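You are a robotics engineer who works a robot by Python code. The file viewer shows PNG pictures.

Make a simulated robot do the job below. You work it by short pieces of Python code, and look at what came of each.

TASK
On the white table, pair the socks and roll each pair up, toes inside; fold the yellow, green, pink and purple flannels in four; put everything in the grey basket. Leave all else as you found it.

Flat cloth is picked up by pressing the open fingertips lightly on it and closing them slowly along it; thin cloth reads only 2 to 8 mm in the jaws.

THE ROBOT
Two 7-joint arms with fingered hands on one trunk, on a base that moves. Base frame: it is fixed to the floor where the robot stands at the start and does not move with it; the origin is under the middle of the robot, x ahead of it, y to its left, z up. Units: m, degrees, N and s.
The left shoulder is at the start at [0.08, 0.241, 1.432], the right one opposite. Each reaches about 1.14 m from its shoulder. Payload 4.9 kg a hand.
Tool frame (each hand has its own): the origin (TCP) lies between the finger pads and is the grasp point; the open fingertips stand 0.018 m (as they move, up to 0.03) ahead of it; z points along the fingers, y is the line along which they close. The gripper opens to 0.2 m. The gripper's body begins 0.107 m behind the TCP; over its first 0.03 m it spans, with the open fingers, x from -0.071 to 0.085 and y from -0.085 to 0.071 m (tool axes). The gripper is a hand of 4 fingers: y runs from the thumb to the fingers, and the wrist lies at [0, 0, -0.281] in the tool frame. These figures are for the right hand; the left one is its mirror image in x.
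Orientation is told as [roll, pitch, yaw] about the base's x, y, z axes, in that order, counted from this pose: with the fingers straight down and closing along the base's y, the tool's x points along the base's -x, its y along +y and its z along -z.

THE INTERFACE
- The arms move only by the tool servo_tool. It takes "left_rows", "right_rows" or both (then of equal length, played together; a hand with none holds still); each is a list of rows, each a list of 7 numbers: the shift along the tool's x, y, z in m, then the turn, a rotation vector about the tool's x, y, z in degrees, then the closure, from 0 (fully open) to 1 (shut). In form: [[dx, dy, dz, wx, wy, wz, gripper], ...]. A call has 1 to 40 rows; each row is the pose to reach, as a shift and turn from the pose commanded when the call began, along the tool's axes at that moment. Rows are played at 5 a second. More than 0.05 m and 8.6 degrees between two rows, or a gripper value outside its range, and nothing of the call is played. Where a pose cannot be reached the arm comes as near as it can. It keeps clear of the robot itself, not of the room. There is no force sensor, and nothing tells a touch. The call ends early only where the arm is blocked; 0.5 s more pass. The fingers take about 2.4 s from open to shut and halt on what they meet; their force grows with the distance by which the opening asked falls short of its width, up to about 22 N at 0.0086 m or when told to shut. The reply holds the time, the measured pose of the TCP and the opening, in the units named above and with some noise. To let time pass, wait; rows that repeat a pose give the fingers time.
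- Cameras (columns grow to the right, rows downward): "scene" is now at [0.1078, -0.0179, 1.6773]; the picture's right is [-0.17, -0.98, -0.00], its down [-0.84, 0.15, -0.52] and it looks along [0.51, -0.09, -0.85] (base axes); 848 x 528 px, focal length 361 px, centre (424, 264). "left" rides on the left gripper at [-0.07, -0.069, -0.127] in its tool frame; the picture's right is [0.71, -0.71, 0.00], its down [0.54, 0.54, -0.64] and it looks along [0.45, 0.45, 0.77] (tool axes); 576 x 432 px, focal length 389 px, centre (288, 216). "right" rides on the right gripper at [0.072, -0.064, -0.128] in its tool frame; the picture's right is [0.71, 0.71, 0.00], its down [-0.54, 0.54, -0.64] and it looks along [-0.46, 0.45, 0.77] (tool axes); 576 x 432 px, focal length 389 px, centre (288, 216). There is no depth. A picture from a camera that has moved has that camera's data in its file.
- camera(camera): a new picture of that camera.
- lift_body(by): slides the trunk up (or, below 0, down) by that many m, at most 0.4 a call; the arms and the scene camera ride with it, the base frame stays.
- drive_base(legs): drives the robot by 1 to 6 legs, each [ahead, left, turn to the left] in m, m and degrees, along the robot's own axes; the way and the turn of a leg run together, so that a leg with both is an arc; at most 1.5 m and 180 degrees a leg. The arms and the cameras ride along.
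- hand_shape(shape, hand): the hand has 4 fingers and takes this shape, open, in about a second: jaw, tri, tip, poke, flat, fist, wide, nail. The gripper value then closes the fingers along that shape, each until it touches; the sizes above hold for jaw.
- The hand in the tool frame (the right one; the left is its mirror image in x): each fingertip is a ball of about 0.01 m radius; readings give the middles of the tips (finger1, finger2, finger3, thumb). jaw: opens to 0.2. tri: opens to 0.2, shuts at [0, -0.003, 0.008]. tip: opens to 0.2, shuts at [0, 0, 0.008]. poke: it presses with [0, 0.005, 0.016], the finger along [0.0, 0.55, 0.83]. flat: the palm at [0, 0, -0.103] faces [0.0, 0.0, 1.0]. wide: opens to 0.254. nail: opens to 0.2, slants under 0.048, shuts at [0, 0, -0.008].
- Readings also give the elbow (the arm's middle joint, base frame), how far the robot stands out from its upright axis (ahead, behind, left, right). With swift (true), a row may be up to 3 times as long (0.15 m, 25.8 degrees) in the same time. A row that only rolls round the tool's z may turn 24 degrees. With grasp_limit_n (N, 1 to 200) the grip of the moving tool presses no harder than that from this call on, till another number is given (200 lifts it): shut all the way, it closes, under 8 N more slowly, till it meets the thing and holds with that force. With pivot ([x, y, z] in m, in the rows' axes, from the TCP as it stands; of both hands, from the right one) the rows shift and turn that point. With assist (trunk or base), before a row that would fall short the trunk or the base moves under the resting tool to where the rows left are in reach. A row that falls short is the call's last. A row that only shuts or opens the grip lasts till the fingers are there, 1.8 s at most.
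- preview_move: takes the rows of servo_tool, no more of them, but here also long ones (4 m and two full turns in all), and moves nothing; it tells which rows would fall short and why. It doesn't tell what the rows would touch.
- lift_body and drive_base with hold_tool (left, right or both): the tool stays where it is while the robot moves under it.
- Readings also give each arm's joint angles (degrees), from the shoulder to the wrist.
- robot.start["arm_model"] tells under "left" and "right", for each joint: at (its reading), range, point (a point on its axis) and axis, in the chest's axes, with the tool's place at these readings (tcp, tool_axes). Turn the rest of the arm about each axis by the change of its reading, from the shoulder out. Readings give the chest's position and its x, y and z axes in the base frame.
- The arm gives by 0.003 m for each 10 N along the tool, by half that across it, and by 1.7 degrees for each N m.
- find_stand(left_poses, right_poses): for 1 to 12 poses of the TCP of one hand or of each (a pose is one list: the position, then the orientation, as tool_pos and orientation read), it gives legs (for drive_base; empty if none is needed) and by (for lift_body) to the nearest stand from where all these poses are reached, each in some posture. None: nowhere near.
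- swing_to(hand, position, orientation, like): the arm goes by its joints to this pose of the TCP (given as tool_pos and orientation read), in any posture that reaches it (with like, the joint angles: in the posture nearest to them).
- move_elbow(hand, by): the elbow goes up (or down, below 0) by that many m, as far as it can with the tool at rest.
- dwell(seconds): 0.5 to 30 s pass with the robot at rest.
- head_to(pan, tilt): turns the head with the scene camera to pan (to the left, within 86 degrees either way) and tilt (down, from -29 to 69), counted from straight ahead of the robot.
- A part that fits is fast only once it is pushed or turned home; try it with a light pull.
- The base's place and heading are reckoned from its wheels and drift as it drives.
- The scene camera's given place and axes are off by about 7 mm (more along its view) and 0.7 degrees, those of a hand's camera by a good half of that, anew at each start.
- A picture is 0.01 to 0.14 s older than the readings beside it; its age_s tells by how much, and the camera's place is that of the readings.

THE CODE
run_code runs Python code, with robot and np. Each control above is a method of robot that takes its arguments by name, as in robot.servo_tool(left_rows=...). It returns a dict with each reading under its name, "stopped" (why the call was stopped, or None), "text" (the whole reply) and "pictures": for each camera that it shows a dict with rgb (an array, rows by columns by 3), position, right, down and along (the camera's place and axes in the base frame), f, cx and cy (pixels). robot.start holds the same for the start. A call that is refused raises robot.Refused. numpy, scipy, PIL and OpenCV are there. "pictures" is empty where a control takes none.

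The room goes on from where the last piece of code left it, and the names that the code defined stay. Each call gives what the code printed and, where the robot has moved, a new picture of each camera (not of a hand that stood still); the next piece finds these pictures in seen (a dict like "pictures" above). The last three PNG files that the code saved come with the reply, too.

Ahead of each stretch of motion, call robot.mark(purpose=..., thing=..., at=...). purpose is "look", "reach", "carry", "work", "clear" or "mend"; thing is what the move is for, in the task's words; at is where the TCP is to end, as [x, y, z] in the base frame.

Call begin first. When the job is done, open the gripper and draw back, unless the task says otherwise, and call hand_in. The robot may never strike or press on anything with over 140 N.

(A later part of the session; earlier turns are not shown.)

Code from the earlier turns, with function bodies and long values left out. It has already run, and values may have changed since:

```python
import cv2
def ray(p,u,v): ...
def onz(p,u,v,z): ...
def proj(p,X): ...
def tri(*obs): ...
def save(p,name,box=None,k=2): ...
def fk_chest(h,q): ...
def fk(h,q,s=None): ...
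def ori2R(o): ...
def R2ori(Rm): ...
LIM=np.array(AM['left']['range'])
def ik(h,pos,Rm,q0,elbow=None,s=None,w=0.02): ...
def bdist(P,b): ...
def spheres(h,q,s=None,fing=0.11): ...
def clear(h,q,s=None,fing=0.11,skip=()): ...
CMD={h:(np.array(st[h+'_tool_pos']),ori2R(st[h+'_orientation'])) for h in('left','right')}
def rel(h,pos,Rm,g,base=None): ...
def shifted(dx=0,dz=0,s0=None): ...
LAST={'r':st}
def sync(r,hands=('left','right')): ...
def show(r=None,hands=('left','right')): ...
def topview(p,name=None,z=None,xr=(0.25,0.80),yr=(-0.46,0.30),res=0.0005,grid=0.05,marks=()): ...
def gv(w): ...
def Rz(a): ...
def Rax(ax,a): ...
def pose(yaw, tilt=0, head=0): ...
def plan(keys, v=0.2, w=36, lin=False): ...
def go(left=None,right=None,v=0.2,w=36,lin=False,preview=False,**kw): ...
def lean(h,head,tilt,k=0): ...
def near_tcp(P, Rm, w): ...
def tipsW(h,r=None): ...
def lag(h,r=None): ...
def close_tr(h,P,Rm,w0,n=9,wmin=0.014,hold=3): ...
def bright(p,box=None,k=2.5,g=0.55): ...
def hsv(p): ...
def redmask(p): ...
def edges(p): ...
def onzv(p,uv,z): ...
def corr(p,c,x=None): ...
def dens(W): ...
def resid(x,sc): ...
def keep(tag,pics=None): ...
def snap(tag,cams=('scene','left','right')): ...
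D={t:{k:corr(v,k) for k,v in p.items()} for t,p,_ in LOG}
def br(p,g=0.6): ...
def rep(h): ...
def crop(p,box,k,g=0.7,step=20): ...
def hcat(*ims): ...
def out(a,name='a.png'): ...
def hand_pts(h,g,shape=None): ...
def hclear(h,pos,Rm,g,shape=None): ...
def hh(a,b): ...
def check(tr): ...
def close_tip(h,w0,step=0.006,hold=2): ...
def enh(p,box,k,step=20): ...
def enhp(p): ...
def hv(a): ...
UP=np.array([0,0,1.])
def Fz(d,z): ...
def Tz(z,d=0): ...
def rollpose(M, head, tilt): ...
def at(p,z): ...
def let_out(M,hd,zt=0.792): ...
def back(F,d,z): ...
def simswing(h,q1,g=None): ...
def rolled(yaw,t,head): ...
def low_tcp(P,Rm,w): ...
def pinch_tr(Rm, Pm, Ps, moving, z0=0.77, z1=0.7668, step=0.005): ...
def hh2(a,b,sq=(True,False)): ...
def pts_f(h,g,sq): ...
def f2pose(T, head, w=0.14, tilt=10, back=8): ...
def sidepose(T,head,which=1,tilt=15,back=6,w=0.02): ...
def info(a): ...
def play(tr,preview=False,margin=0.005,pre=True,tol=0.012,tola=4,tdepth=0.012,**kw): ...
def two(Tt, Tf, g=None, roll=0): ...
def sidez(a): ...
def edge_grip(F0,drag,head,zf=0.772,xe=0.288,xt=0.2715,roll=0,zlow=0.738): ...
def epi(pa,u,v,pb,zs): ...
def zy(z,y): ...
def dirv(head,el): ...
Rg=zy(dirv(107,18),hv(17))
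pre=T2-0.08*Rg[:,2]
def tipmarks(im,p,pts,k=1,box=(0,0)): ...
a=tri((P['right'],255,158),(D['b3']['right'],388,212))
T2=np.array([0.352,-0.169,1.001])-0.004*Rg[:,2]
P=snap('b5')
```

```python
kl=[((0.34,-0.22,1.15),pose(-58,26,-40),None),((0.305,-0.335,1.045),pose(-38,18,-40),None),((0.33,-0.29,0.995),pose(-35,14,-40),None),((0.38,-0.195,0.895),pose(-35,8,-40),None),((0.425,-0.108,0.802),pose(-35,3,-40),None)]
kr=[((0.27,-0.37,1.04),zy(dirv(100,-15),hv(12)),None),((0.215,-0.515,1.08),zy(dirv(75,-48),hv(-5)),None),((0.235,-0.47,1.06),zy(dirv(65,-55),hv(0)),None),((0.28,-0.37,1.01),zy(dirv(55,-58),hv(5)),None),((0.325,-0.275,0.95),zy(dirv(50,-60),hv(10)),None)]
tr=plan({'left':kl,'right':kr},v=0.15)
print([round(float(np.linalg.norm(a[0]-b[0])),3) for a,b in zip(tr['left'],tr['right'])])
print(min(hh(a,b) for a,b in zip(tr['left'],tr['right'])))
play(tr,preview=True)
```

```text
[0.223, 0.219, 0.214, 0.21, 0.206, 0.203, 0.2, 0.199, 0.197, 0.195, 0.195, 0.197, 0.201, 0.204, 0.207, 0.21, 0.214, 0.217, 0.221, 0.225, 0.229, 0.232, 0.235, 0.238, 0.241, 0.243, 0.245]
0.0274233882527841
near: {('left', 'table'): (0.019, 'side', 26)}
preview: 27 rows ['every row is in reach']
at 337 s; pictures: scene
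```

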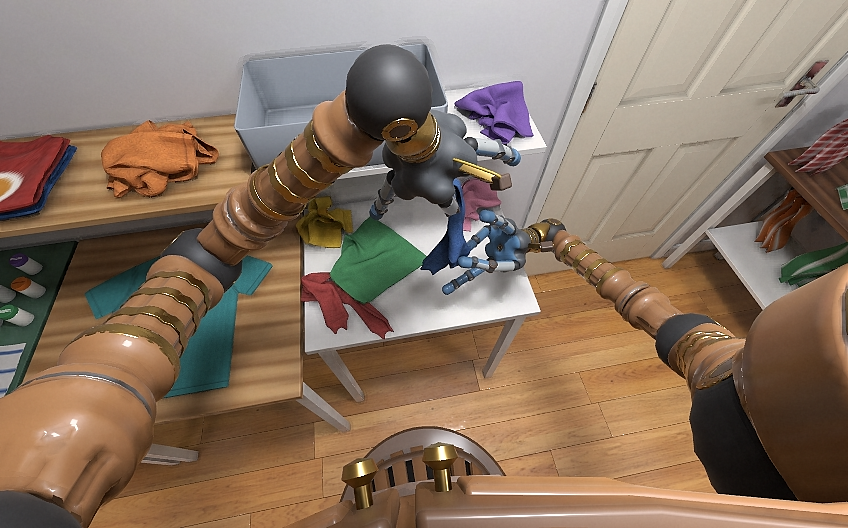

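```python
robot.mark(purpose='carry',thing='blue sock',at=[0.425,-0.108,0.802])
tr=plan({'left':kl[:2],'right':kr[:2]},v=0.15);play(tr)
P=snap('b6');rep('left');rep('right')
out(hcat(bright(P['right'],None,1.5,0.55),bright(P['left'],None,1.5,0.55)),'a.png')
out(crop(P['scene'],(440,180,660,380),5,0.7,20),'b.png')
```

```text
left lag [ 1.3 -1.3 -1.2] tipz [1.0734 1.0404 1.0042 1.0409] open 0.0165 [[-0.116, 0.0006, 0.0062], [-0.0023, 0.0122, 0.0042], [0.1297, -0.0003, 0.0], [0.0007, -0.009, 0.0029]]
right lag [-0.3  0.9  0.6] tipz [1.1531 1.0717 0.9987 1.0706] open 0.0 [[0.1163, -0.0001, 0.0057], [-0.0005, 0.0079, 0.0124], [-0.1166, 0.0001, 0.0066], [-0.0001, -0.01, 0.0121]]
at 341 s; pictures: scene, right, left, a.png, b.png
```

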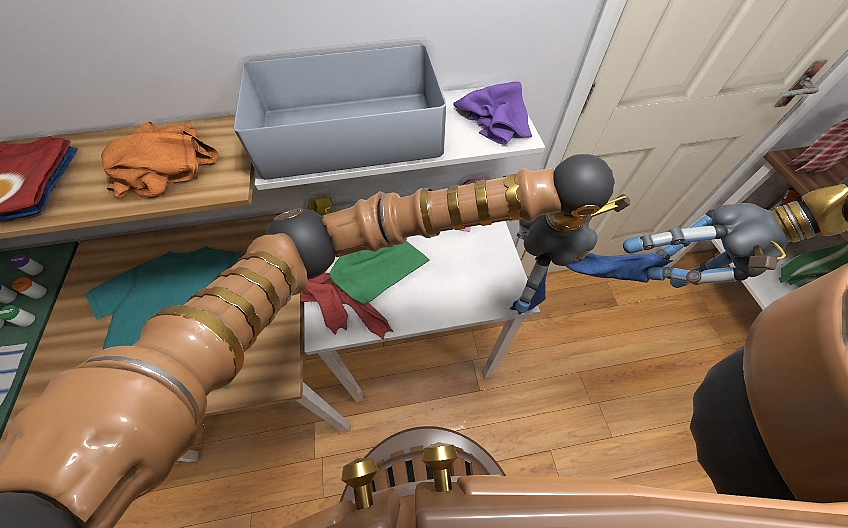

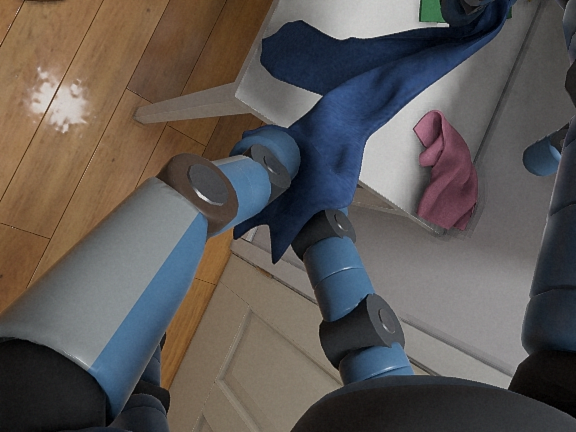

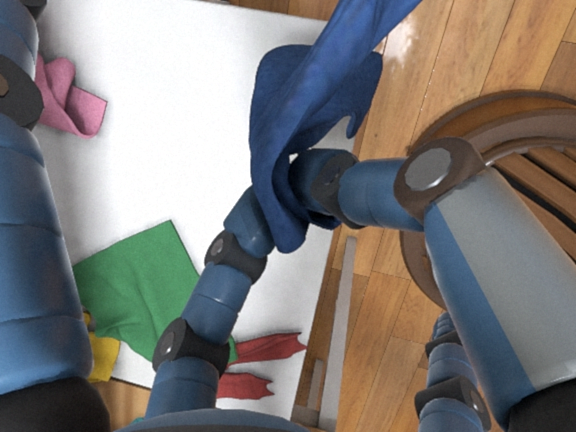

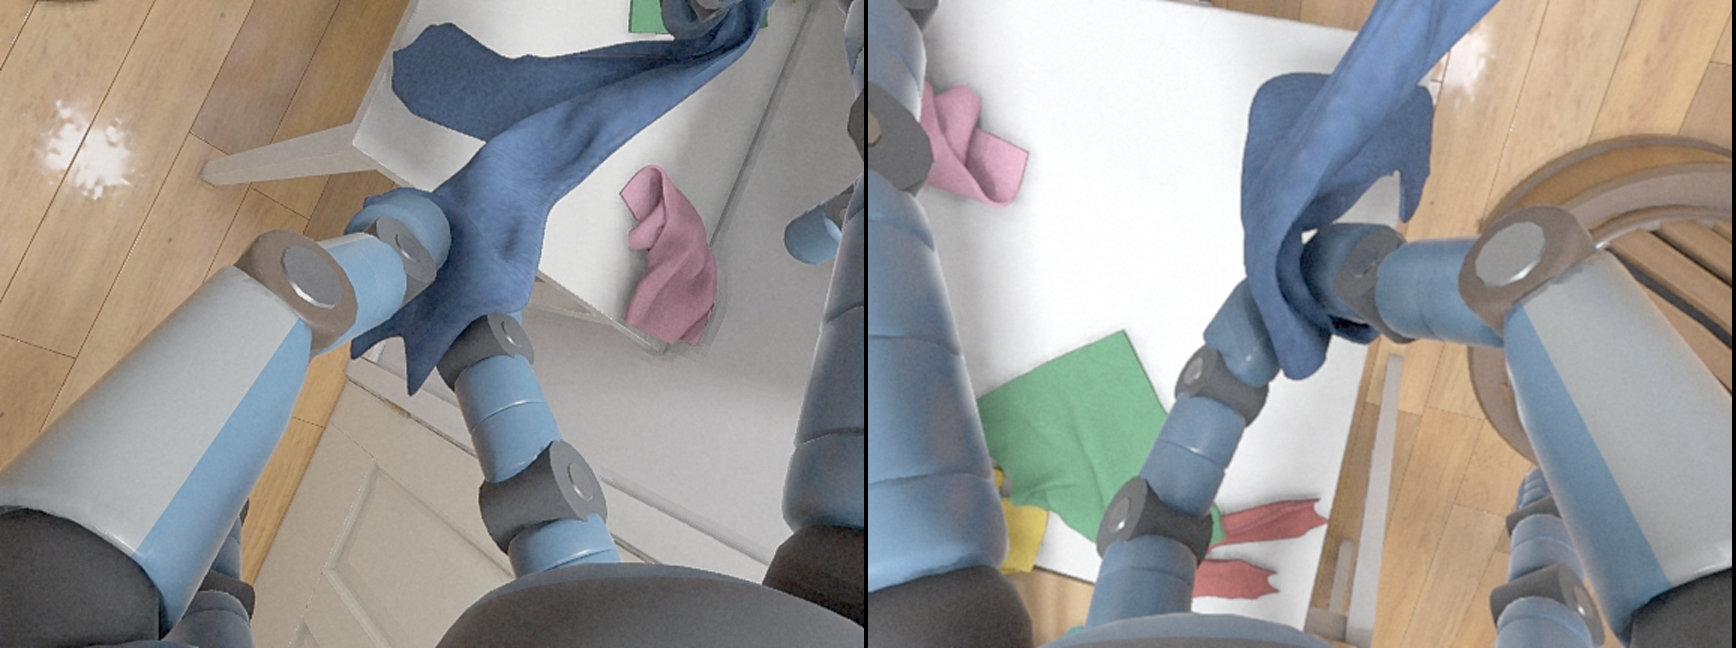

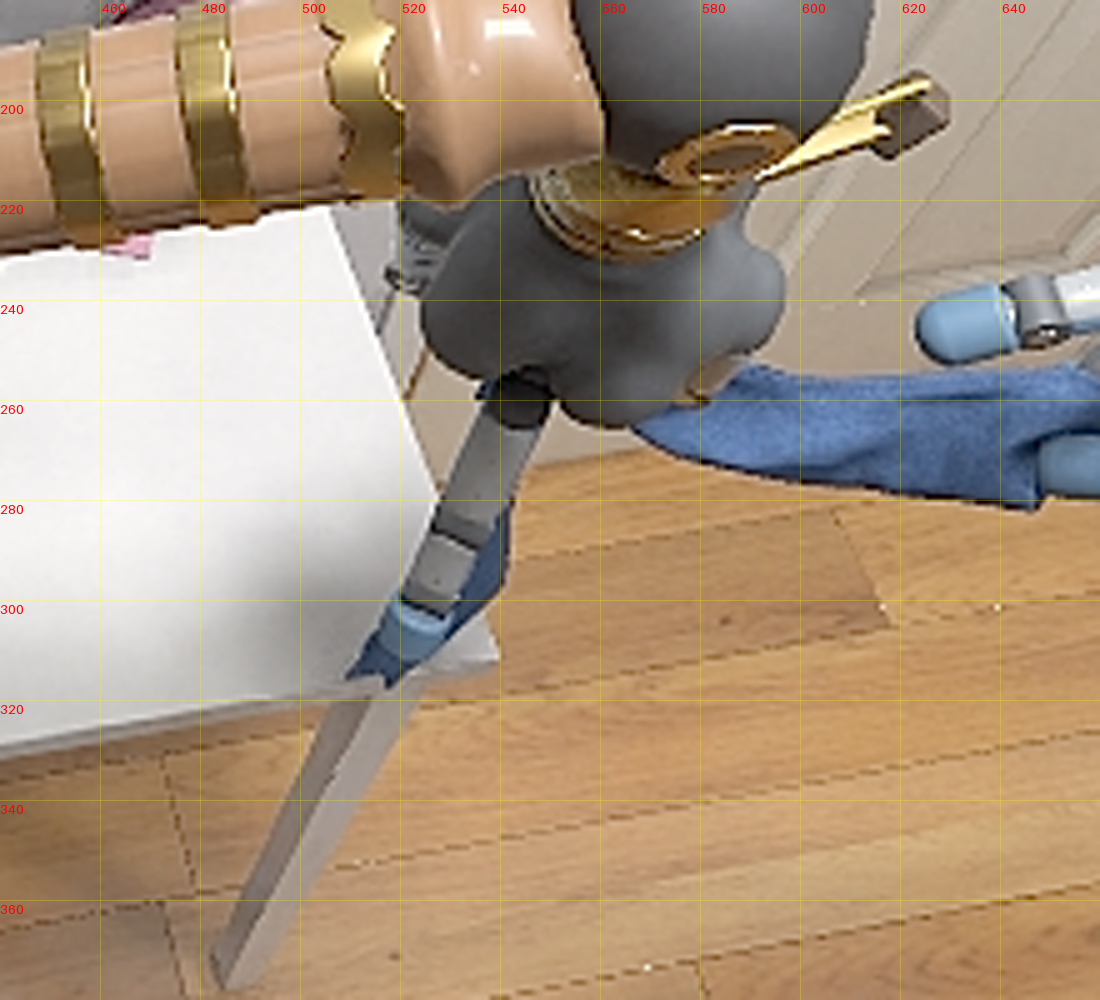

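```python
out(hcat(crop(P['left'],(240,20,400,180),5,0.5,20),crop(P['right'],(240,0,400,160),5,0.5,20)),'a.png')
for uv in [(509,315.5),(517.5,317.5),(541,296),(542,280)]:
    print(uv,[(z,proj(P['left'],onz(P['scene'],*uv,z)).round(0).tolist(),proj(P['right'],onz(P['scene'],*uv,z)).round(0).tolist(),onz(P['scene'],*uv,z).round(3).tolist()[:2]) for z in (0.78,0.81,0.84,0.87,0.9)])
```

```text
(509, 315.5) [(0.78, [356.0, 127.0], [275.0, 29.0], [0.288, -0.304]), (0.81, [363.0, 146.0], [284.0, 9.0], [0.276, -0.295]), (0.84, [372.0, 167.0], [295.0, -14.0], [0.265, -0.285]), (0.87, [382.0, 192.0], [307.0, -41.0], [0.253, -0.276]), (0.9, [393.0, 220.0], [321.0, -72.0], [0.241, -0.266])]
(517.5, 317.5) [(0.78, [369.0, 108.0], [262.0, 39.0], [0.278, -0.325]), (0.81, [378.0, 128.0], [270.0, 19.0], [0.267, -0.315]), (0.84, [387.0, 150.0], [281.0, -4.0], [0.256, -0.305]), (0.87, [398.0, 174.0], [293.0, -31.0], [0.244, -0.294]), (0.9, [410.0, 203.0], [307.0, -62.0], [0.233, -0.284])]
(541, 296) [(0.78, [337.0, 8.0], [265.0, 123.0], [0.329, -0.408]), (0.81, [345.0, 27.0], [273.0, 107.0], [0.316, -0.395]), (0.84, [354.0, 48.0], [283.0, 88.0], [0.303, -0.382]), (0.87, [365.0, 71.0], [295.0, 67.0], [0.29, -0.369]), (0.9, [377.0, 99.0], [308.0, 41.0], [0.277, -0.356])]
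(542, 280) [(0.78, [290.0, -24.0], [287.0, 155.0], [0.377, -0.428]), (0.81, [297.0, -6.0], [296.0, 141.0], [0.362, -0.414]), (0.84, [305.0, 14.0], [306.0, 125.0], [0.347, -0.4]), (0.87, [314.0, 37.0], [317.0, 106.0], [0.333, -0.387]), (0.9, [324.0, 63.0], [331.0, 83.0], [0.318, -0.373])]
at 341 s; pictures: a.png
```

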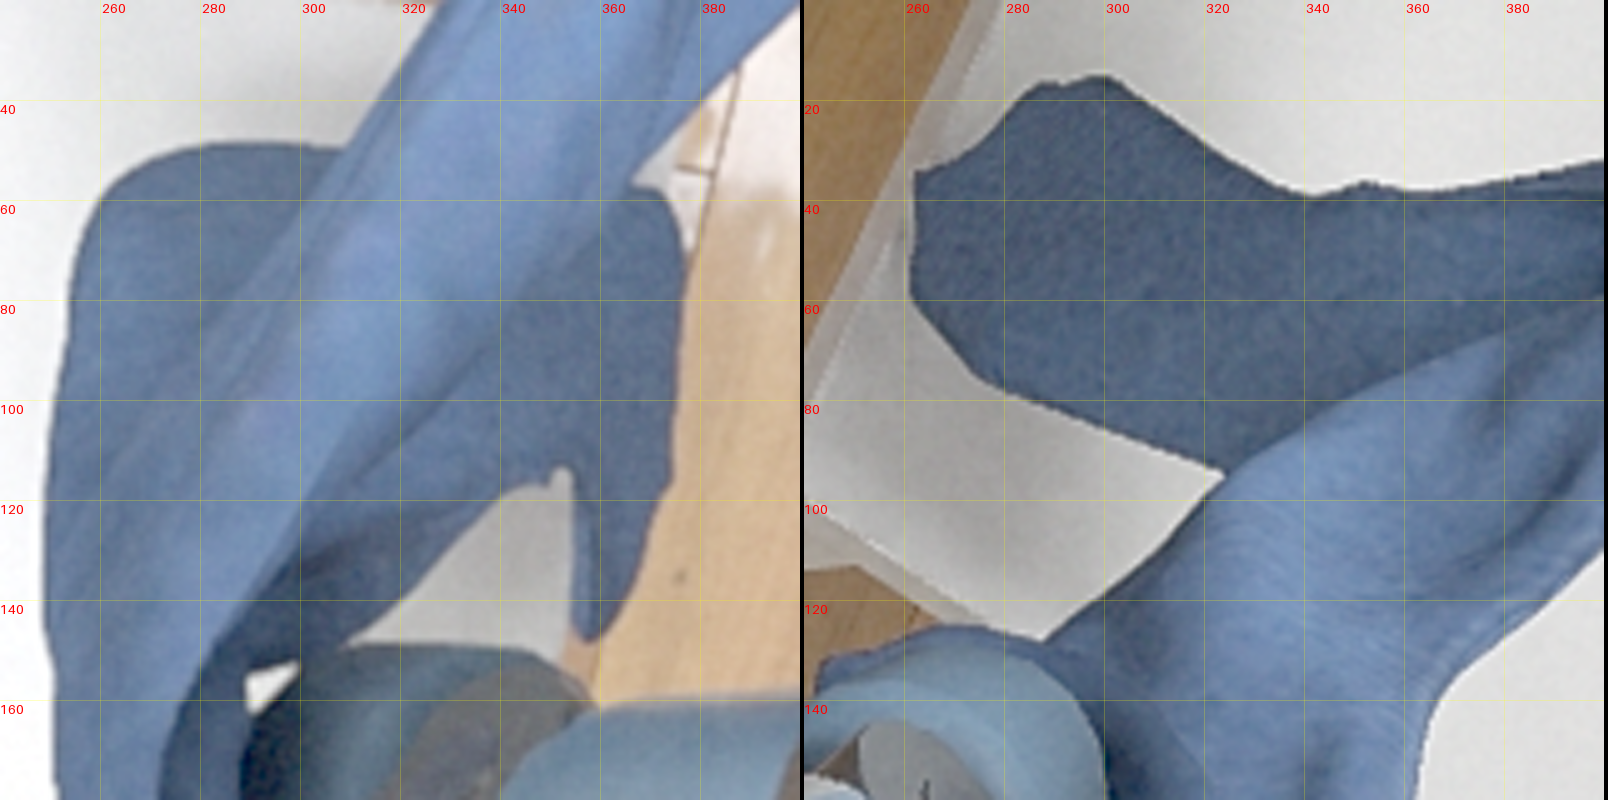

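```python
kl=[((0.293,-0.335,1.0),pose(-35,16,-40),None),((0.322,-0.292,0.955),pose(-35,12,-40),None),((0.372,-0.205,0.872),pose(-35,8,-40),None),((0.418,-0.108,0.802),pose(-35,3,-40),None)]
kr=[((0.21,-0.515,1.05),zy(dirv(72,-50),hv(-4)),None),((0.235,-0.47,1.02),zy(dirv(65,-55),hv(0)),None),((0.282,-0.375,0.965),zy(dirv(58,-55),hv(5)),None),((0.325,-0.272,0.915),zy(dirv(55,-52),hv(10)),None)]
tr=plan({'left':kl,'right':kr},v=0.13)
print([round(float(np.linalg.norm(a[0]-b[0])),3) for a,b in zip(tr['left'],tr['right'])],min(hh(a,b) for a,b in zip(tr['left'],tr['right'])))
play(tr)
P=snap('b7');rep('left');rep('right')
out(hcat(bright(P['right'],None,1.5,0.55),bright(P['left'],None,1.5,0.55)),'a.png')
topview(P['scene'],'b.png',xr=(0.2,0.6),yr=(-0.45,0.1))
```

```text
[0.204, 0.204, 0.206, 0.207, 0.209, 0.209, 0.21, 0.211, 0.212, 0.213, 0.214, 0.215, 0.216, 0.217, 0.218, 0.22] 0.020803223825601083
near: {('left', 'table'): (0.019, 'side', 15), ('both', 'hands'): (0.021, '', 4)}
left lag [0.1 0.8 0.6] tipz [0.8023 0.7985 0.796  0.7997] open 0.0165 [[-0.116, 0.0006, 0.0062], [-0.0023, 0.0122, 0.0042], [0.1297, -0.0003, 0.0], [0.0007, -0.009, 0.0029]]
right lag [0.7 0.5 2.1] tipz [0.9699 0.9103 0.8546 0.9044] open 0.0 [[0.1163, -0.0001, 0.0057], [-0.0005, 0.0079, 0.0124], [-0.1166, 0.0001, 0.0066], [-0.0002, -0.0098, 0.0113]]
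at 349 s; pictures: scene, right, left, a.png, b.png
```

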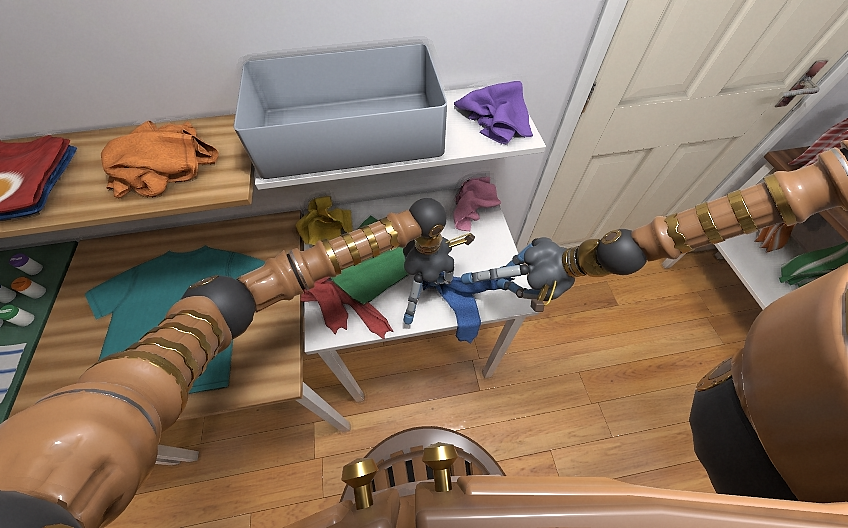

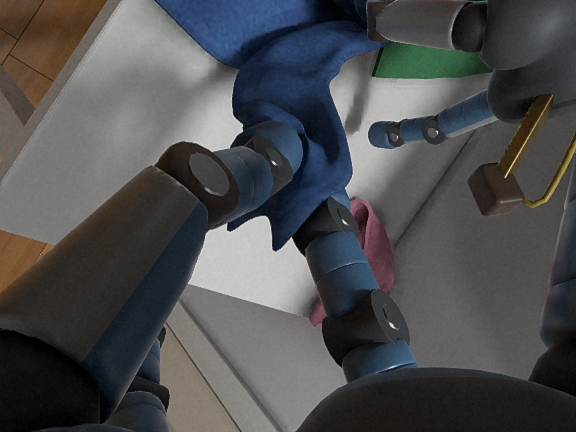

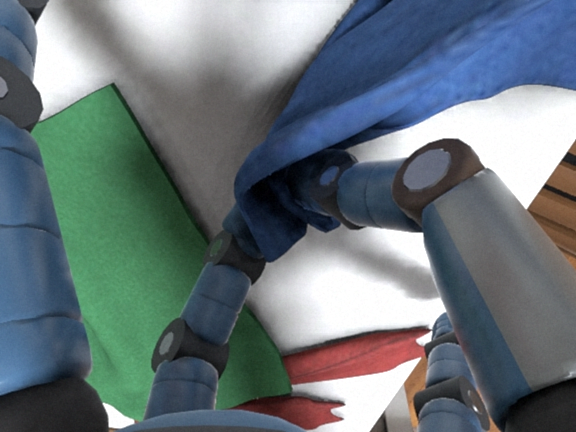

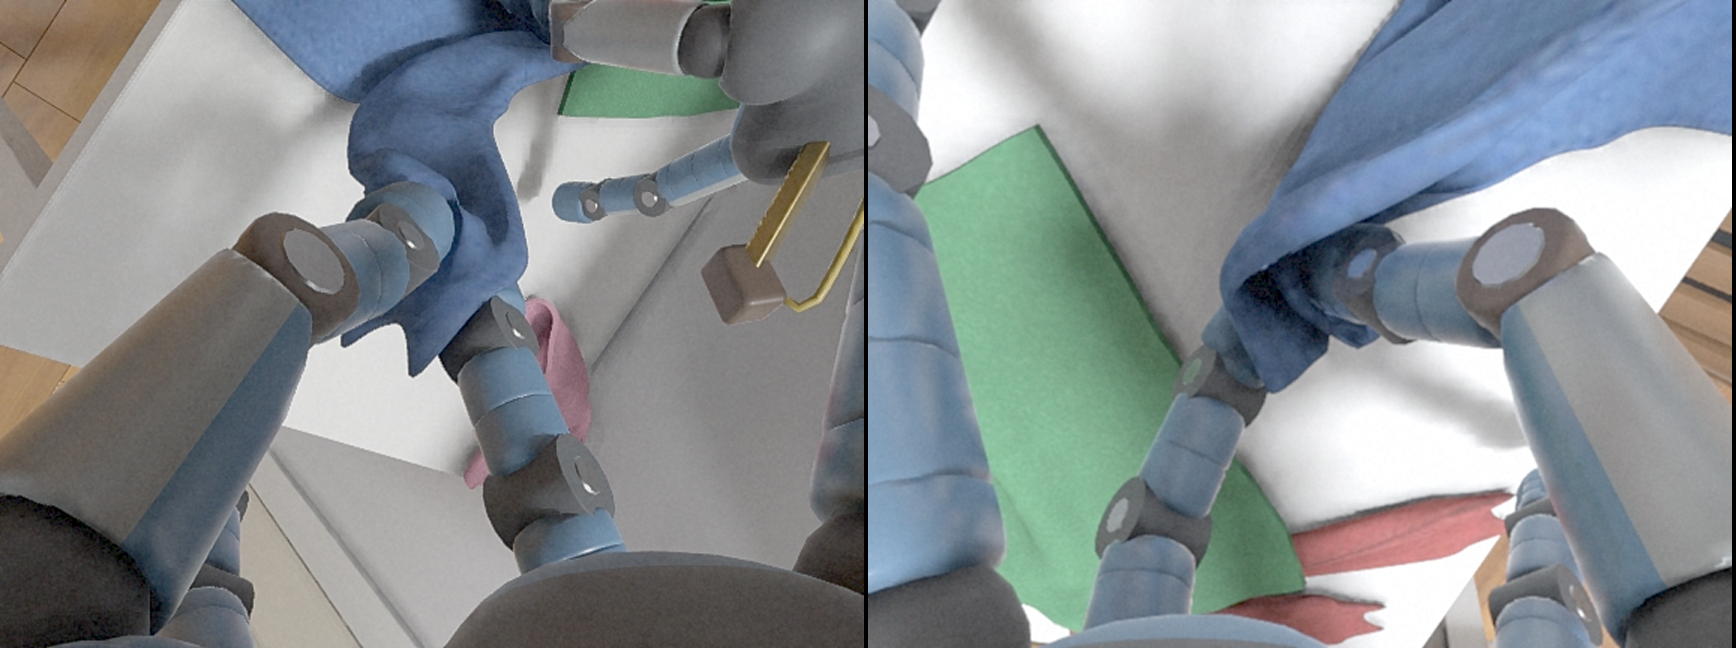

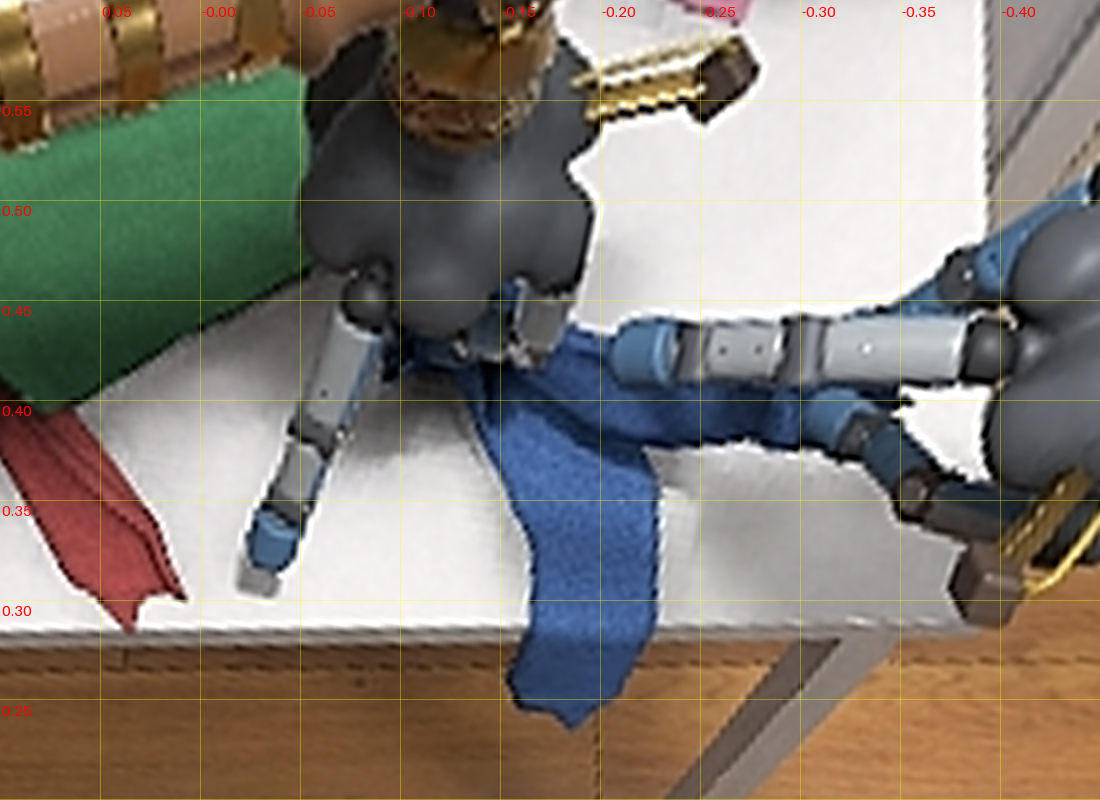

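```python
Rl=CMD['left'][1]
robot.mark(purpose='carry',thing='blue sock',at=[0.41,-0.14,1.07])
kl=[((0.426,-0.097,0.792),None,gv(0.03),0.8),((0.437,-0.08,0.80),None,gv(0.055),0.6),((0.42,-0.03,0.87),pose(-45,10,-40),None),((0.37,0.12,0.95),pose(-75,22,-45),None),((0.36,0.27,1.0),pose(-110,30,-45),None)]
def hangR(nh,el): return zy(dirv(nh-90,el),hv(nh))
kr=[((0.33,-0.275,0.915),None,None),((0.335,-0.28,0.915),None,None),((0.385,-0.33,0.91),zy(dirv(50,-58),hv(12)),None),((0.39,-0.28,1.01),zy(dirv(0,-65),hv(20)),None),((0.39,-0.20,1.08),zy(dirv(-45,-52),hv(25)),None)]
tr=plan({'left':kl,'right':kr},v=0.15)
print(min(hh(a,b) for a,b in zip(tr['left'],tr['right'])))
play(tr,preview=True)
s=LAST['r'];q=np.array(s['right_joint angles'])
for a in [(np.array([0.39,-0.20,1.08]),kr[-1][1]),(np.array([0.43,-0.10,1.03]),zy(dirv(-50,-45),hv(28))),(np.array([0.25,-0.19,0.78]),pose(-120,42,-30))]:
    q,e,ea,el=ik('right',*a,q,s=s);print(q.round(0),round(e,4),el.round(2))
```

```text
0.04935190674771812
near: {('left', 'table'): (0.009, 'side', 3)}
preview: 22 rows ['right hand would fall short: row 9, 10, 11, 12, 13, 14, 15, 16, 17, 18, 19, 20, 21, 22 (row 9: joint 3, 5 at its end (1 is at the shoulder); short by 0.02 m and 3.0 degrees; another posture of the arm reaches the last pose; with assist the robot looks for a place from which the rows are in reach)']
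[  65.   30. -105.  137.  164.  115. -172.] 0.0428 [ 0.04 -0.42  1.04]
[  36.   26.  -86.  118.  156.  115. -172.] 0.0426 [ 0.09 -0.32  1.03]
[  68.   43. -147.  120.  164.  101.  -67.] 0.0064 [ 0.04 -0.49  1.08]
at 349 s; pictures: scene
```

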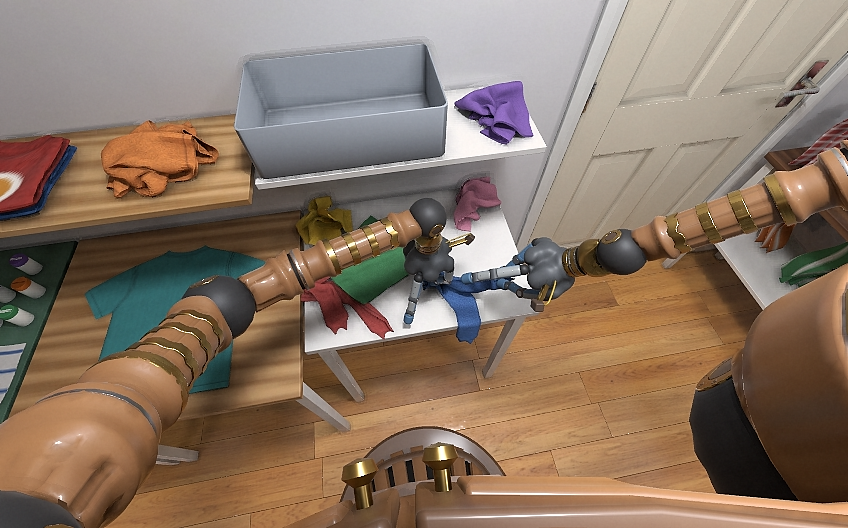

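```python
s=LAST['r'];print(s['right_joint angles'],s['right_elbow'],s['left_joint angles'],s['left_elbow'])
def sols(h,pos,Rm,n=40,seed=0,s=None):
    s=s or LAST['r'];rng=np.random.default_rng(seed);out_=[]
    for _ in range(n):
        q,e,ea,el=ik(h,pos,Rm,rng.uniform(LIM[:,0]*0.8,LIM[:,1]*0.8),s=s)
        if e<1e-3 and ea<0.5: out_.append((float(np.min(np.minimum(q-LIM[:,0],LIM[:,1]-q))),q,el))
    out_.sort(key=lambda x:-x[0]);return out_
for a in [CMD['right'],(np.array([0.39,-0.20,1.08]),kr[-1][1]),(np.array([0.43,-0.10,1.03]),zy(dirv(-50,-45),hv(28))),(np.array([0.25,-0.19,0.78]),pose(-120,42,-30))]:
    print('--')
    for m,q,el in sols('right',*a,n=25)[:7]: print(round(m),q.round(0),el.round(2))
```

```text
[67.0, 98.4, -146.7, 126.6, 164.0, 10.9, -44.8] [0.105, -0.644, 1.463] [14.4, 47.3, -88.3, 85.0, 45.6, -85.1, 125.8] [0.239, 0.282, 1.13]
--
21 [-40. -18.  57. 126.  51. -94.  -3.] [-0.16 -0.34  1.  ]
14 [ -19.  -12.   42.  126.   46. -101.   -9.] [-0.14 -0.29  0.99]
11 [  -2.  -10.   28.  126.   43. -104.  -12.] [-0.13 -0.26  0.99]
11 [  79.   88. -136.  126.   51.  -18.   60.] [ 0.02 -0.67  1.39]
11 [   1.   -9.   25.  126.   43. -104.  -13.] [-0.13 -0.26  0.99]
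10 [   5.   -9.   21.  126.   43. -105.  -13.] [-0.13 -0.25  0.98]
9 [  77.   90. -138.  126. -133.   15. -114.] [ 0.04 -0.67  1.4 ]
--
13 [-94.  47.  90. 134. 116.  81. 118.] [-0.07  0.09  1.12]
13 [-89.  79. 105. 134. -70. -49. -77.] [-0.04  0.2   1.34]
12 [  93.  -23. -108.  134.  -55. -103.  -49.] [-0.04 -0.05  1.03]
12 [  24.  112. -127.  134. -116.   83.  -96.] [ 0.31 -0.38  1.58]
8 [ -70.  116.  130.  134.  -32.  -10. -134.] [0.08 0.14 1.6 ]
1 [-63. 122. 138. 134.  20.  -9. 171.] [0.11 0.1  1.64]
0 [ 88. -66. -81. 134. 112.  62. 109.] [-0.06  0.17  1.24]
--
24 [  83.  -37. -100.  116.  -73.  -83.  -39.] [-0.08  0.04  1.08]
23 [  84.  -34. -102.  116.  -72.  -86.  -38.] [-0.08  0.02  1.07]
22 [  85.  -31. -105.  116.  -70.  -89.  -37.] [-0.07  0.    1.06]
21 [ -86.   92.  120.  115. -114.  -23.  -34.] [-0.03  0.21  1.43]
11 [-96.  67. 102. 115. -90. -51. -44.] [-0.09  0.17  1.25]
8 [-99.  48.  90. 115. 101.  72. 138.] [-0.1   0.09  1.13]
3 [ -48.   13.   13.  115.  -53. -112.  -24.] [ 0.01 -0.14  1.01]
--
26 [ -17.  -31.  -12.  121.  137.   69. -116.] [-0.28 -0.29  1.03]
26 [   2.  -34.  -21.  121.  135.   61. -125.] [-0.31 -0.22  1.04]
26 [  10.  -36.  -24.  121.  135.   58. -129.] [-0.31 -0.18  1.05]
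26 [ -8. -32. -16. 121. -44. -65.  60.] [-0.29 -0.26  1.03]
26 [ 15. -37. -26. 121. -45. -55.  48.] [-0.32 -0.16  1.05]
26 [ 17. -38. -27. 121. -45. -54.  46.] [-0.32 -0.15  1.06]
18 [ 43. -48. -33. 121. -40. -39.  24.] [-0.3  -0.01  1.11]
at 349 s; pictures: none, as the robot has not moved
```

```python
def shifted(dz=0,dx=0,dy=0):
    s=dict(LAST['r']);s['chest position']=list(np.array(s['chest position'])+[dx,dy,dz]);return s
def best(h,pos,Rm,s,qs):
    # best margin in the 'normal' family, over a few elbow places
    sg=1 if h=='left' else -1;S=np.array(s['chest position'])+[0.075,sg*0.241,0];W=np.array(pos)-0.281*Rm[:,2]
    ax=(W-S)/np.linalg.norm(W-S);dn=-UP-ax*(-UP@ax);dn/=np.linalg.norm(dn);ou=np.cross(ax,dn)*(1 if np.cross(ax,dn)[1]*sg>0 else -1)
    res=[];q=np.array(qs,float)
    for a in (75,60,45,30,15):
        e=S+ax*np.linalg.norm(W-S)*0.5+0.3*(dn*np.cos(np.radians(a))+ou*np.sin(np.radians(a)))
        q,er,ea,el=ik(h,pos,Rm,q,elbow=e,s=s)
        if er<2e-3 and ea<1: res.append((round(float(np.min(np.minimum(q-LIM[:,0],LIM[:,1]-q)))),a,q.round(0).astype(int).tolist()))
    return max(res) if res else None
qn=[40,50,-100,90,60,-70,10]
T={'now':CMD['right'],'hang':(np.array([0.42,-0.12,1.05]),zy(dirv(-45,-55),hv(28))),'hangup':(np.array([0.42,-0.12,1.05]),pose(-62)),'toe-30':(np.array([0.25,-0.19,0.78]),pose(-120,42,-30)),'edge0':(np.array([0.275,-0.19,0.76]),pose(-90,50,0)),'edge50':(np.array([0.275,-0.25,0.76]),pose(-40,52,50)),'flipend':(np.array([0.34,-0.19,0.81]),pose(-90,-45,0)),'basket':(np.array([0.64,-0.05,1.35]),pose(-90,35,0)),'basketlow':(np.array([0.62,-0.05,1.17]),pose(-90,25,0))}
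for dz,dx in ((0,0),(0.15,0),(0.3,0),(0,-0.15),(0.15,-0.15),(0.25,-0.1)):
    print(dz,dx)
    for k,a in T.items(): print('   ',k,best('right',*a,shifted(dz,dx),qn))
```

```text
0 0
    now (6, 75, [101, 61, -121, 126, 65, -51, 25])
    hang (0, 75, [30, 74, -102, 123, 46, -115, 58])
    hangup (18, 75, [43, 72, -90, 115, 73, -97, 43])
    toe-30 (0, 75, [46, 54, -147, 121, -2, -103, 135])
    edge0 None
    edge50 (0, 75, [107, 57, -144, 108, 87, -17, -62])
    flipend (9, 75, [35, 54, -99, 68, 87, -106, 40])
    basket (18, 75, [27, 89, -70, 100, 59, -97, 65])
    basketlow (24, 75, [28, 79, -80, 99, 57, -91, 66])
0.15 0
    now (6, 75, [101, 52, -130, 108, 64, -40, 12])
    hang (8, 75, [33, 60, -111, 112, 28, -107, 53])
    hangup (28, 75, [44, 63, -102, 107, 61, -87, 39])
    toe-30 None
    edge0 None
    edge50 (0, 75, [107, 42, -143, 81, 119, -22, -105])
    flipend (19, 75, [15, 46, -89, 30, 80, -96, 19])
    basket (25, 75, [30, 79, -80, 103, 48, -90, 68])
    basketlow (33, 75, [29, 70, -90, 95, 47, -82, 67])
0.3 0
    now (11, 75, [96, 42, -132, 84, 76, -30, -10])
    hang (23, 15, [51, 11, -93, 95, -24, -92, 10])
    hangup (37, 75, [42, 55, -110, 91, 53, -75, 33])
    toe-30 (3, 60, [48, 26, -144, 63, -20, -68, 137])
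    edge0 None
    edge50 (26, 15, [81, 6, -57, 32, 80, -55, -135])
    flipend None
    basket (35, 75, [31, 70, -91, 100, 37, -80, 71])
    basketlow (45, 75, [28, 61, -97, 84, 38, -70, 67])
0 -0.15
    now (27, 75, [80, 61, -107, 107, 74, -49, 23])
    hang (7, 75, [27, 69, -91, 101, 38, -108, 37])
    hangup (21, 75, [32, 74, -85, 88, 73, -94, 26])
    toe-30 (20, 60, [59, 43, -127, 109, -7, -91, 105])
    edge0 (10, 60, [80, 43, -137, 107, -23, -56, 81])
    edge50 (16, 75, [91, 49, -125, 94, 89, -25, -59])
    flipend None
    basket (30, 75, [17, 92, -71, 68, 58, -85, 48])
    basketlow (34, 75, [17, 82, -77, 66, 59, -81, 48])
0.15 -0.15
    now (30, 75, [77, 52, -114, 90, 76, -40, 9])
    hang (18, 75, [26, 61, -99, 90, 29, -97, 38])
    hangup (31, 75, [30, 65, -92, 79, 66, -84, 22])
    toe-30 (20, 45, [65, 28, -127, 84, -21, -72, 102])
    edge0 (10, 60, [74, 33, -137, 80, -38, -43, 97])
    edge50 (25, 75, [81, 38, -122, 65, -56, 25, 78])
    flipend None
    basket (38, 75, [19, 81, -78, 72, 51, -77, 53])
    basketlow (44, 75, [16, 73, -83, 62, 53, -71, 49])
0.25 -0.1
    now (26, 75, [81, 45, -120, 81, 79, -33, -3])
    hang (24, 75, [27, 55, -107, 87, 23, -91, 44])
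    hangup (38, 75, [33, 58, -99, 80, 60, -77, 24])
    toe-30 (17, 45, [62, 23, -130, 68, -27, -63, 114])
    edge0 (9, 60, [70, 25, -138, 61, -56, -38, 117])
    edge50 (39, 15, [64, 9, -49, 41, 79, -53, -120])
    flipend None
    basket (40, 75, [24, 74, -84, 82, 44, -75, 60])
    basketlow (48, 75, [19, 66, -88, 67, 46, -67, 55])
at 349 s; pictures: none, as the robot has not moved
```

```python
kl=[((0.426,-0.097,0.792),None,gv(0.03),0.8),((0.437,-0.08,0.80),None,gv(0.055),0.6),((0.42,-0.02,0.87),pose(-48,10,-40),None),((0.39,0.10,0.90),pose(-80,18,-45),None)]
kr=[((0.33,-0.277,0.915),None,None),((0.337,-0.285,0.915),None,None),((0.39,-0.335,0.90),zy(dirv(58,-50),hv(12)),None),((0.40,-0.32,0.95),zy(dirv(62,-48),hv(15)),None)]
tr=plan({'left':kl,'right':kr},v=0.15);play(tr)
P=snap('b8');rep('right');print(LAST['r']['right_joint angles'])
topview(P['scene'],'b.png',xr=(0.2,0.6),yr=(-0.45,0.1))
```

```text
near: {('left', 'table'): (0.009, 'side', 3)}
right lag [-0.4  0.7  0.2] tipz [1.0096 0.9437 0.8815 0.9379] open 0.0 [[0.1163, -0.0001, 0.0057], [-0.0005, 0.0079, 0.0124], [-0.1166, 0.0001, 0.0066], [-0.0002, -0.0098, 0.0113]]
[73.4, 95.7, -134.2, 114.1, 134.5, -13.5, -17.3]
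at 353 s; pictures: scene, right, left, b.png
```

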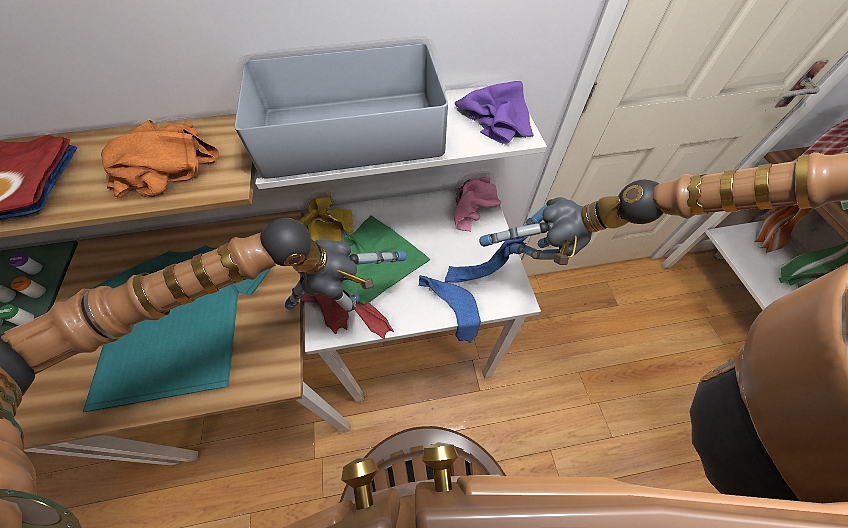

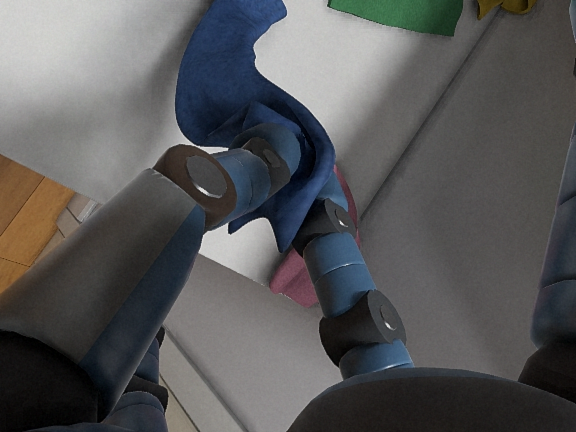

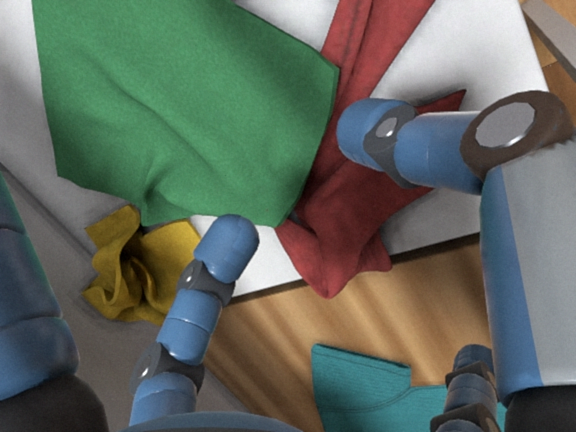

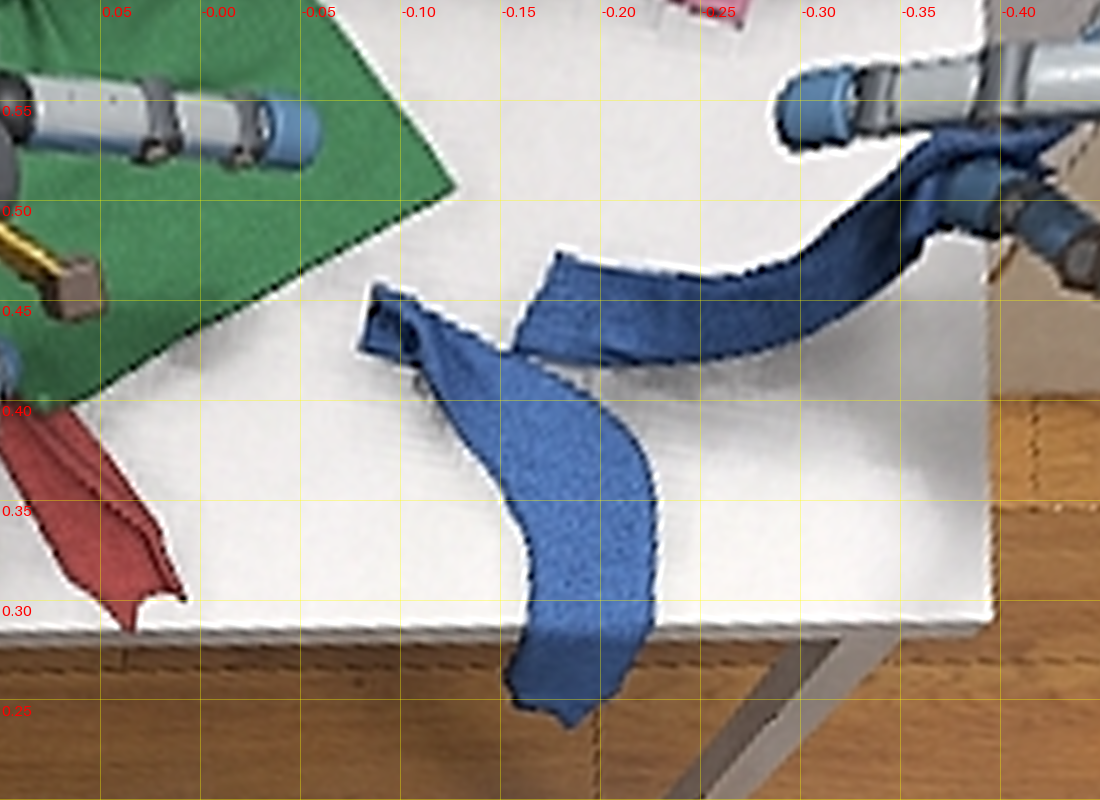

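```python
print(onz(D['b6']['right'],58,100,0.0))
best_={}
for t in D:
    for c in D[t]:
        p=D[t][c]
        for k,X in (('b',[-0.62,0,0]),('bl',[-0.55,0.3,0]),('br',[-0.55,-0.3,0])):
            X=np.array(X);d=(X-np.array(p['position']))@np.array(p['along'])
            if d>0.1:
                u,v=proj(p,X);H,W_=p['rgb'].shape[:2]
                if 0<u<W_ and 0<v<H: best_.setdefault(k,[]).append((t,c,int(u),int(v)))
print(best_)
ims=[topview(D[t][c],None,z=0.0,xr=(-1.2,0.6),yr=(-0.9,0.9),res=0.003) for t,c in (('b6','left'),('b6','right'),('b8','scene'))]
out(hcat(*ims),'a.png')
```

```text
[ 0.1323 -0.4361  0.    ]
{'b': [('start', 'left', 488, 148), ('back', 'left', 468, 121)], 'bl': [('start', 'left', 417, 180), ('back', 'left', 395, 156)], 'br': [('start', 'left', 555, 88), ('back', 'left', 536, 54)]}
at 353 s; pictures: a.png
```

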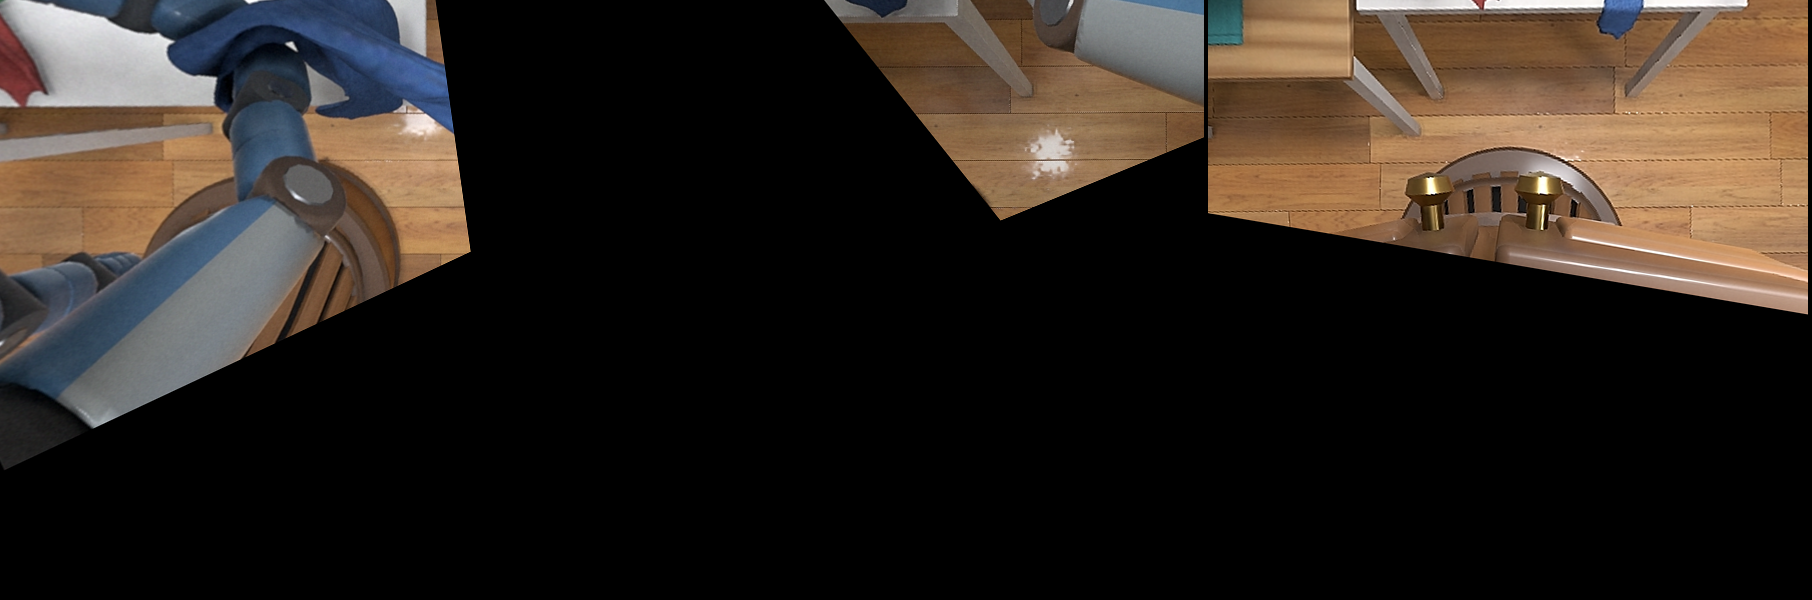

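```python
ims=[tipmarks(bright(D[t]['left'],None,1.5,0.6),D[t]['left'],[(-0.62,0,0),(-0.55,0.3,0),(-0.55,-0.3,0)],1.5) for t in ('start','back')]
out(hcat(*ims),'a.png')
```

```text
at 353 s; pictures: a.png
```

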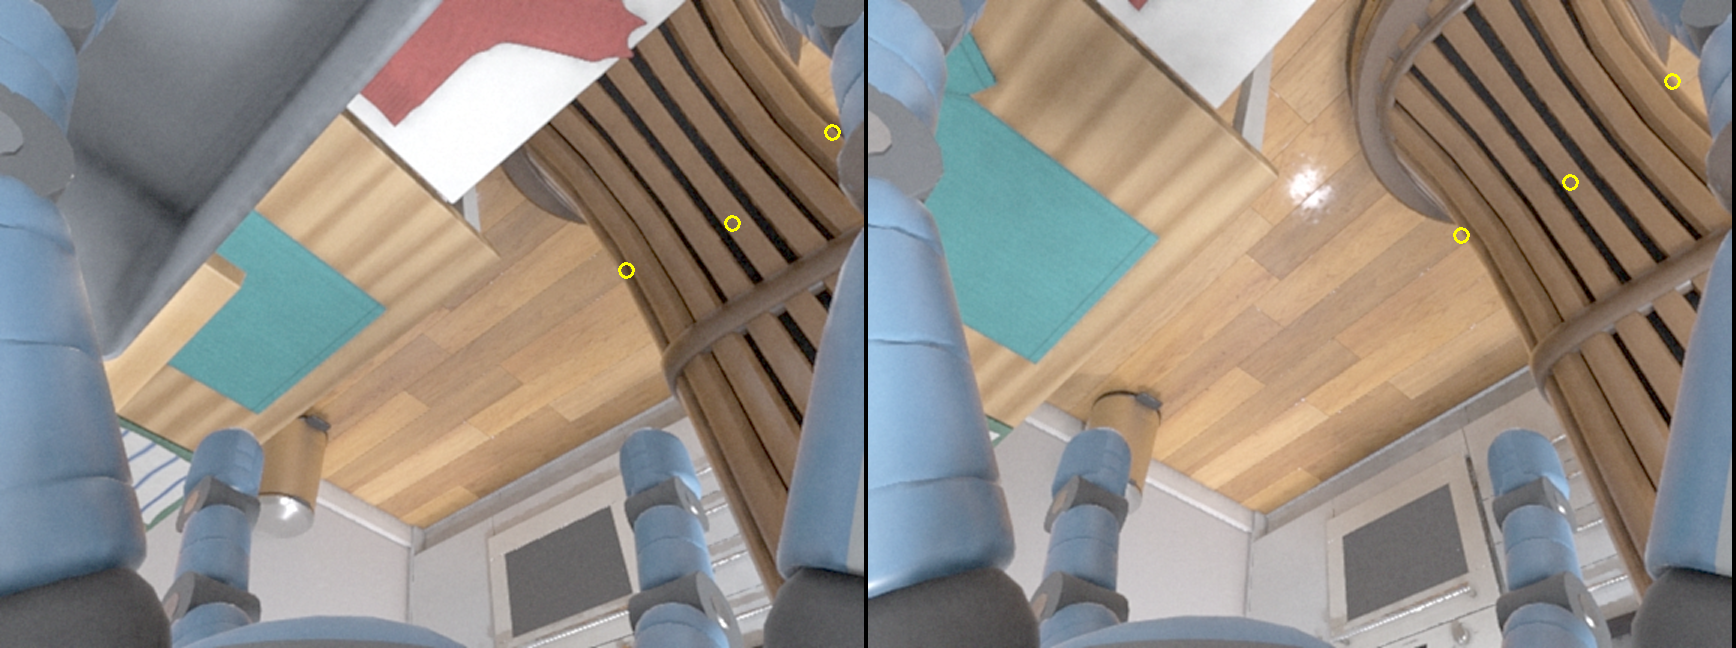

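```python
pb=D['back']['left'];xs=[onz(pb,(1300-868)/1.5,492/1.5,0),onz(pb,(1520-868)/1.5,372/1.5,0)];print(np.round(xs,2))
assert max(x[0] for x in xs)<-0.85
robot.mark(purpose='carry',thing='blue sock',at=[0.40,-0.32,1.07])
r=robot.drive_base(legs=[[-0.12,0,0]],hold_tool='both');print(r['stopped'],r['robot x, y, heading']);sync(r)
r=robot.lift_body(by=0.12);print(r['stopped']);sync(r)
print(r['left_tool_pos'],r['right_tool_pos'],r['left_joint angles'],r['right_joint angles'],r['chest position'])
P=snap('b9')
topview(P['scene'],'b.png')
```

```text
[[-1.12  1.52  0.  ]
 [-1.15  0.47  0.  ]]
None [-0.2857, -0.0009, 0.0]
None
[0.3927, 0.1023, 1.0202] [0.4039, -0.3158, 1.0693] [46.7, 62.8, -101.8, 103.0, 55.6, -68.5, 71.5] [64.9, 90.2, -126.8, 97.1, 137.0, -23.4, -16.4] [-0.2811, -0.002, 1.5527]
at 359 s; pictures: scene, right, left, b.png
```

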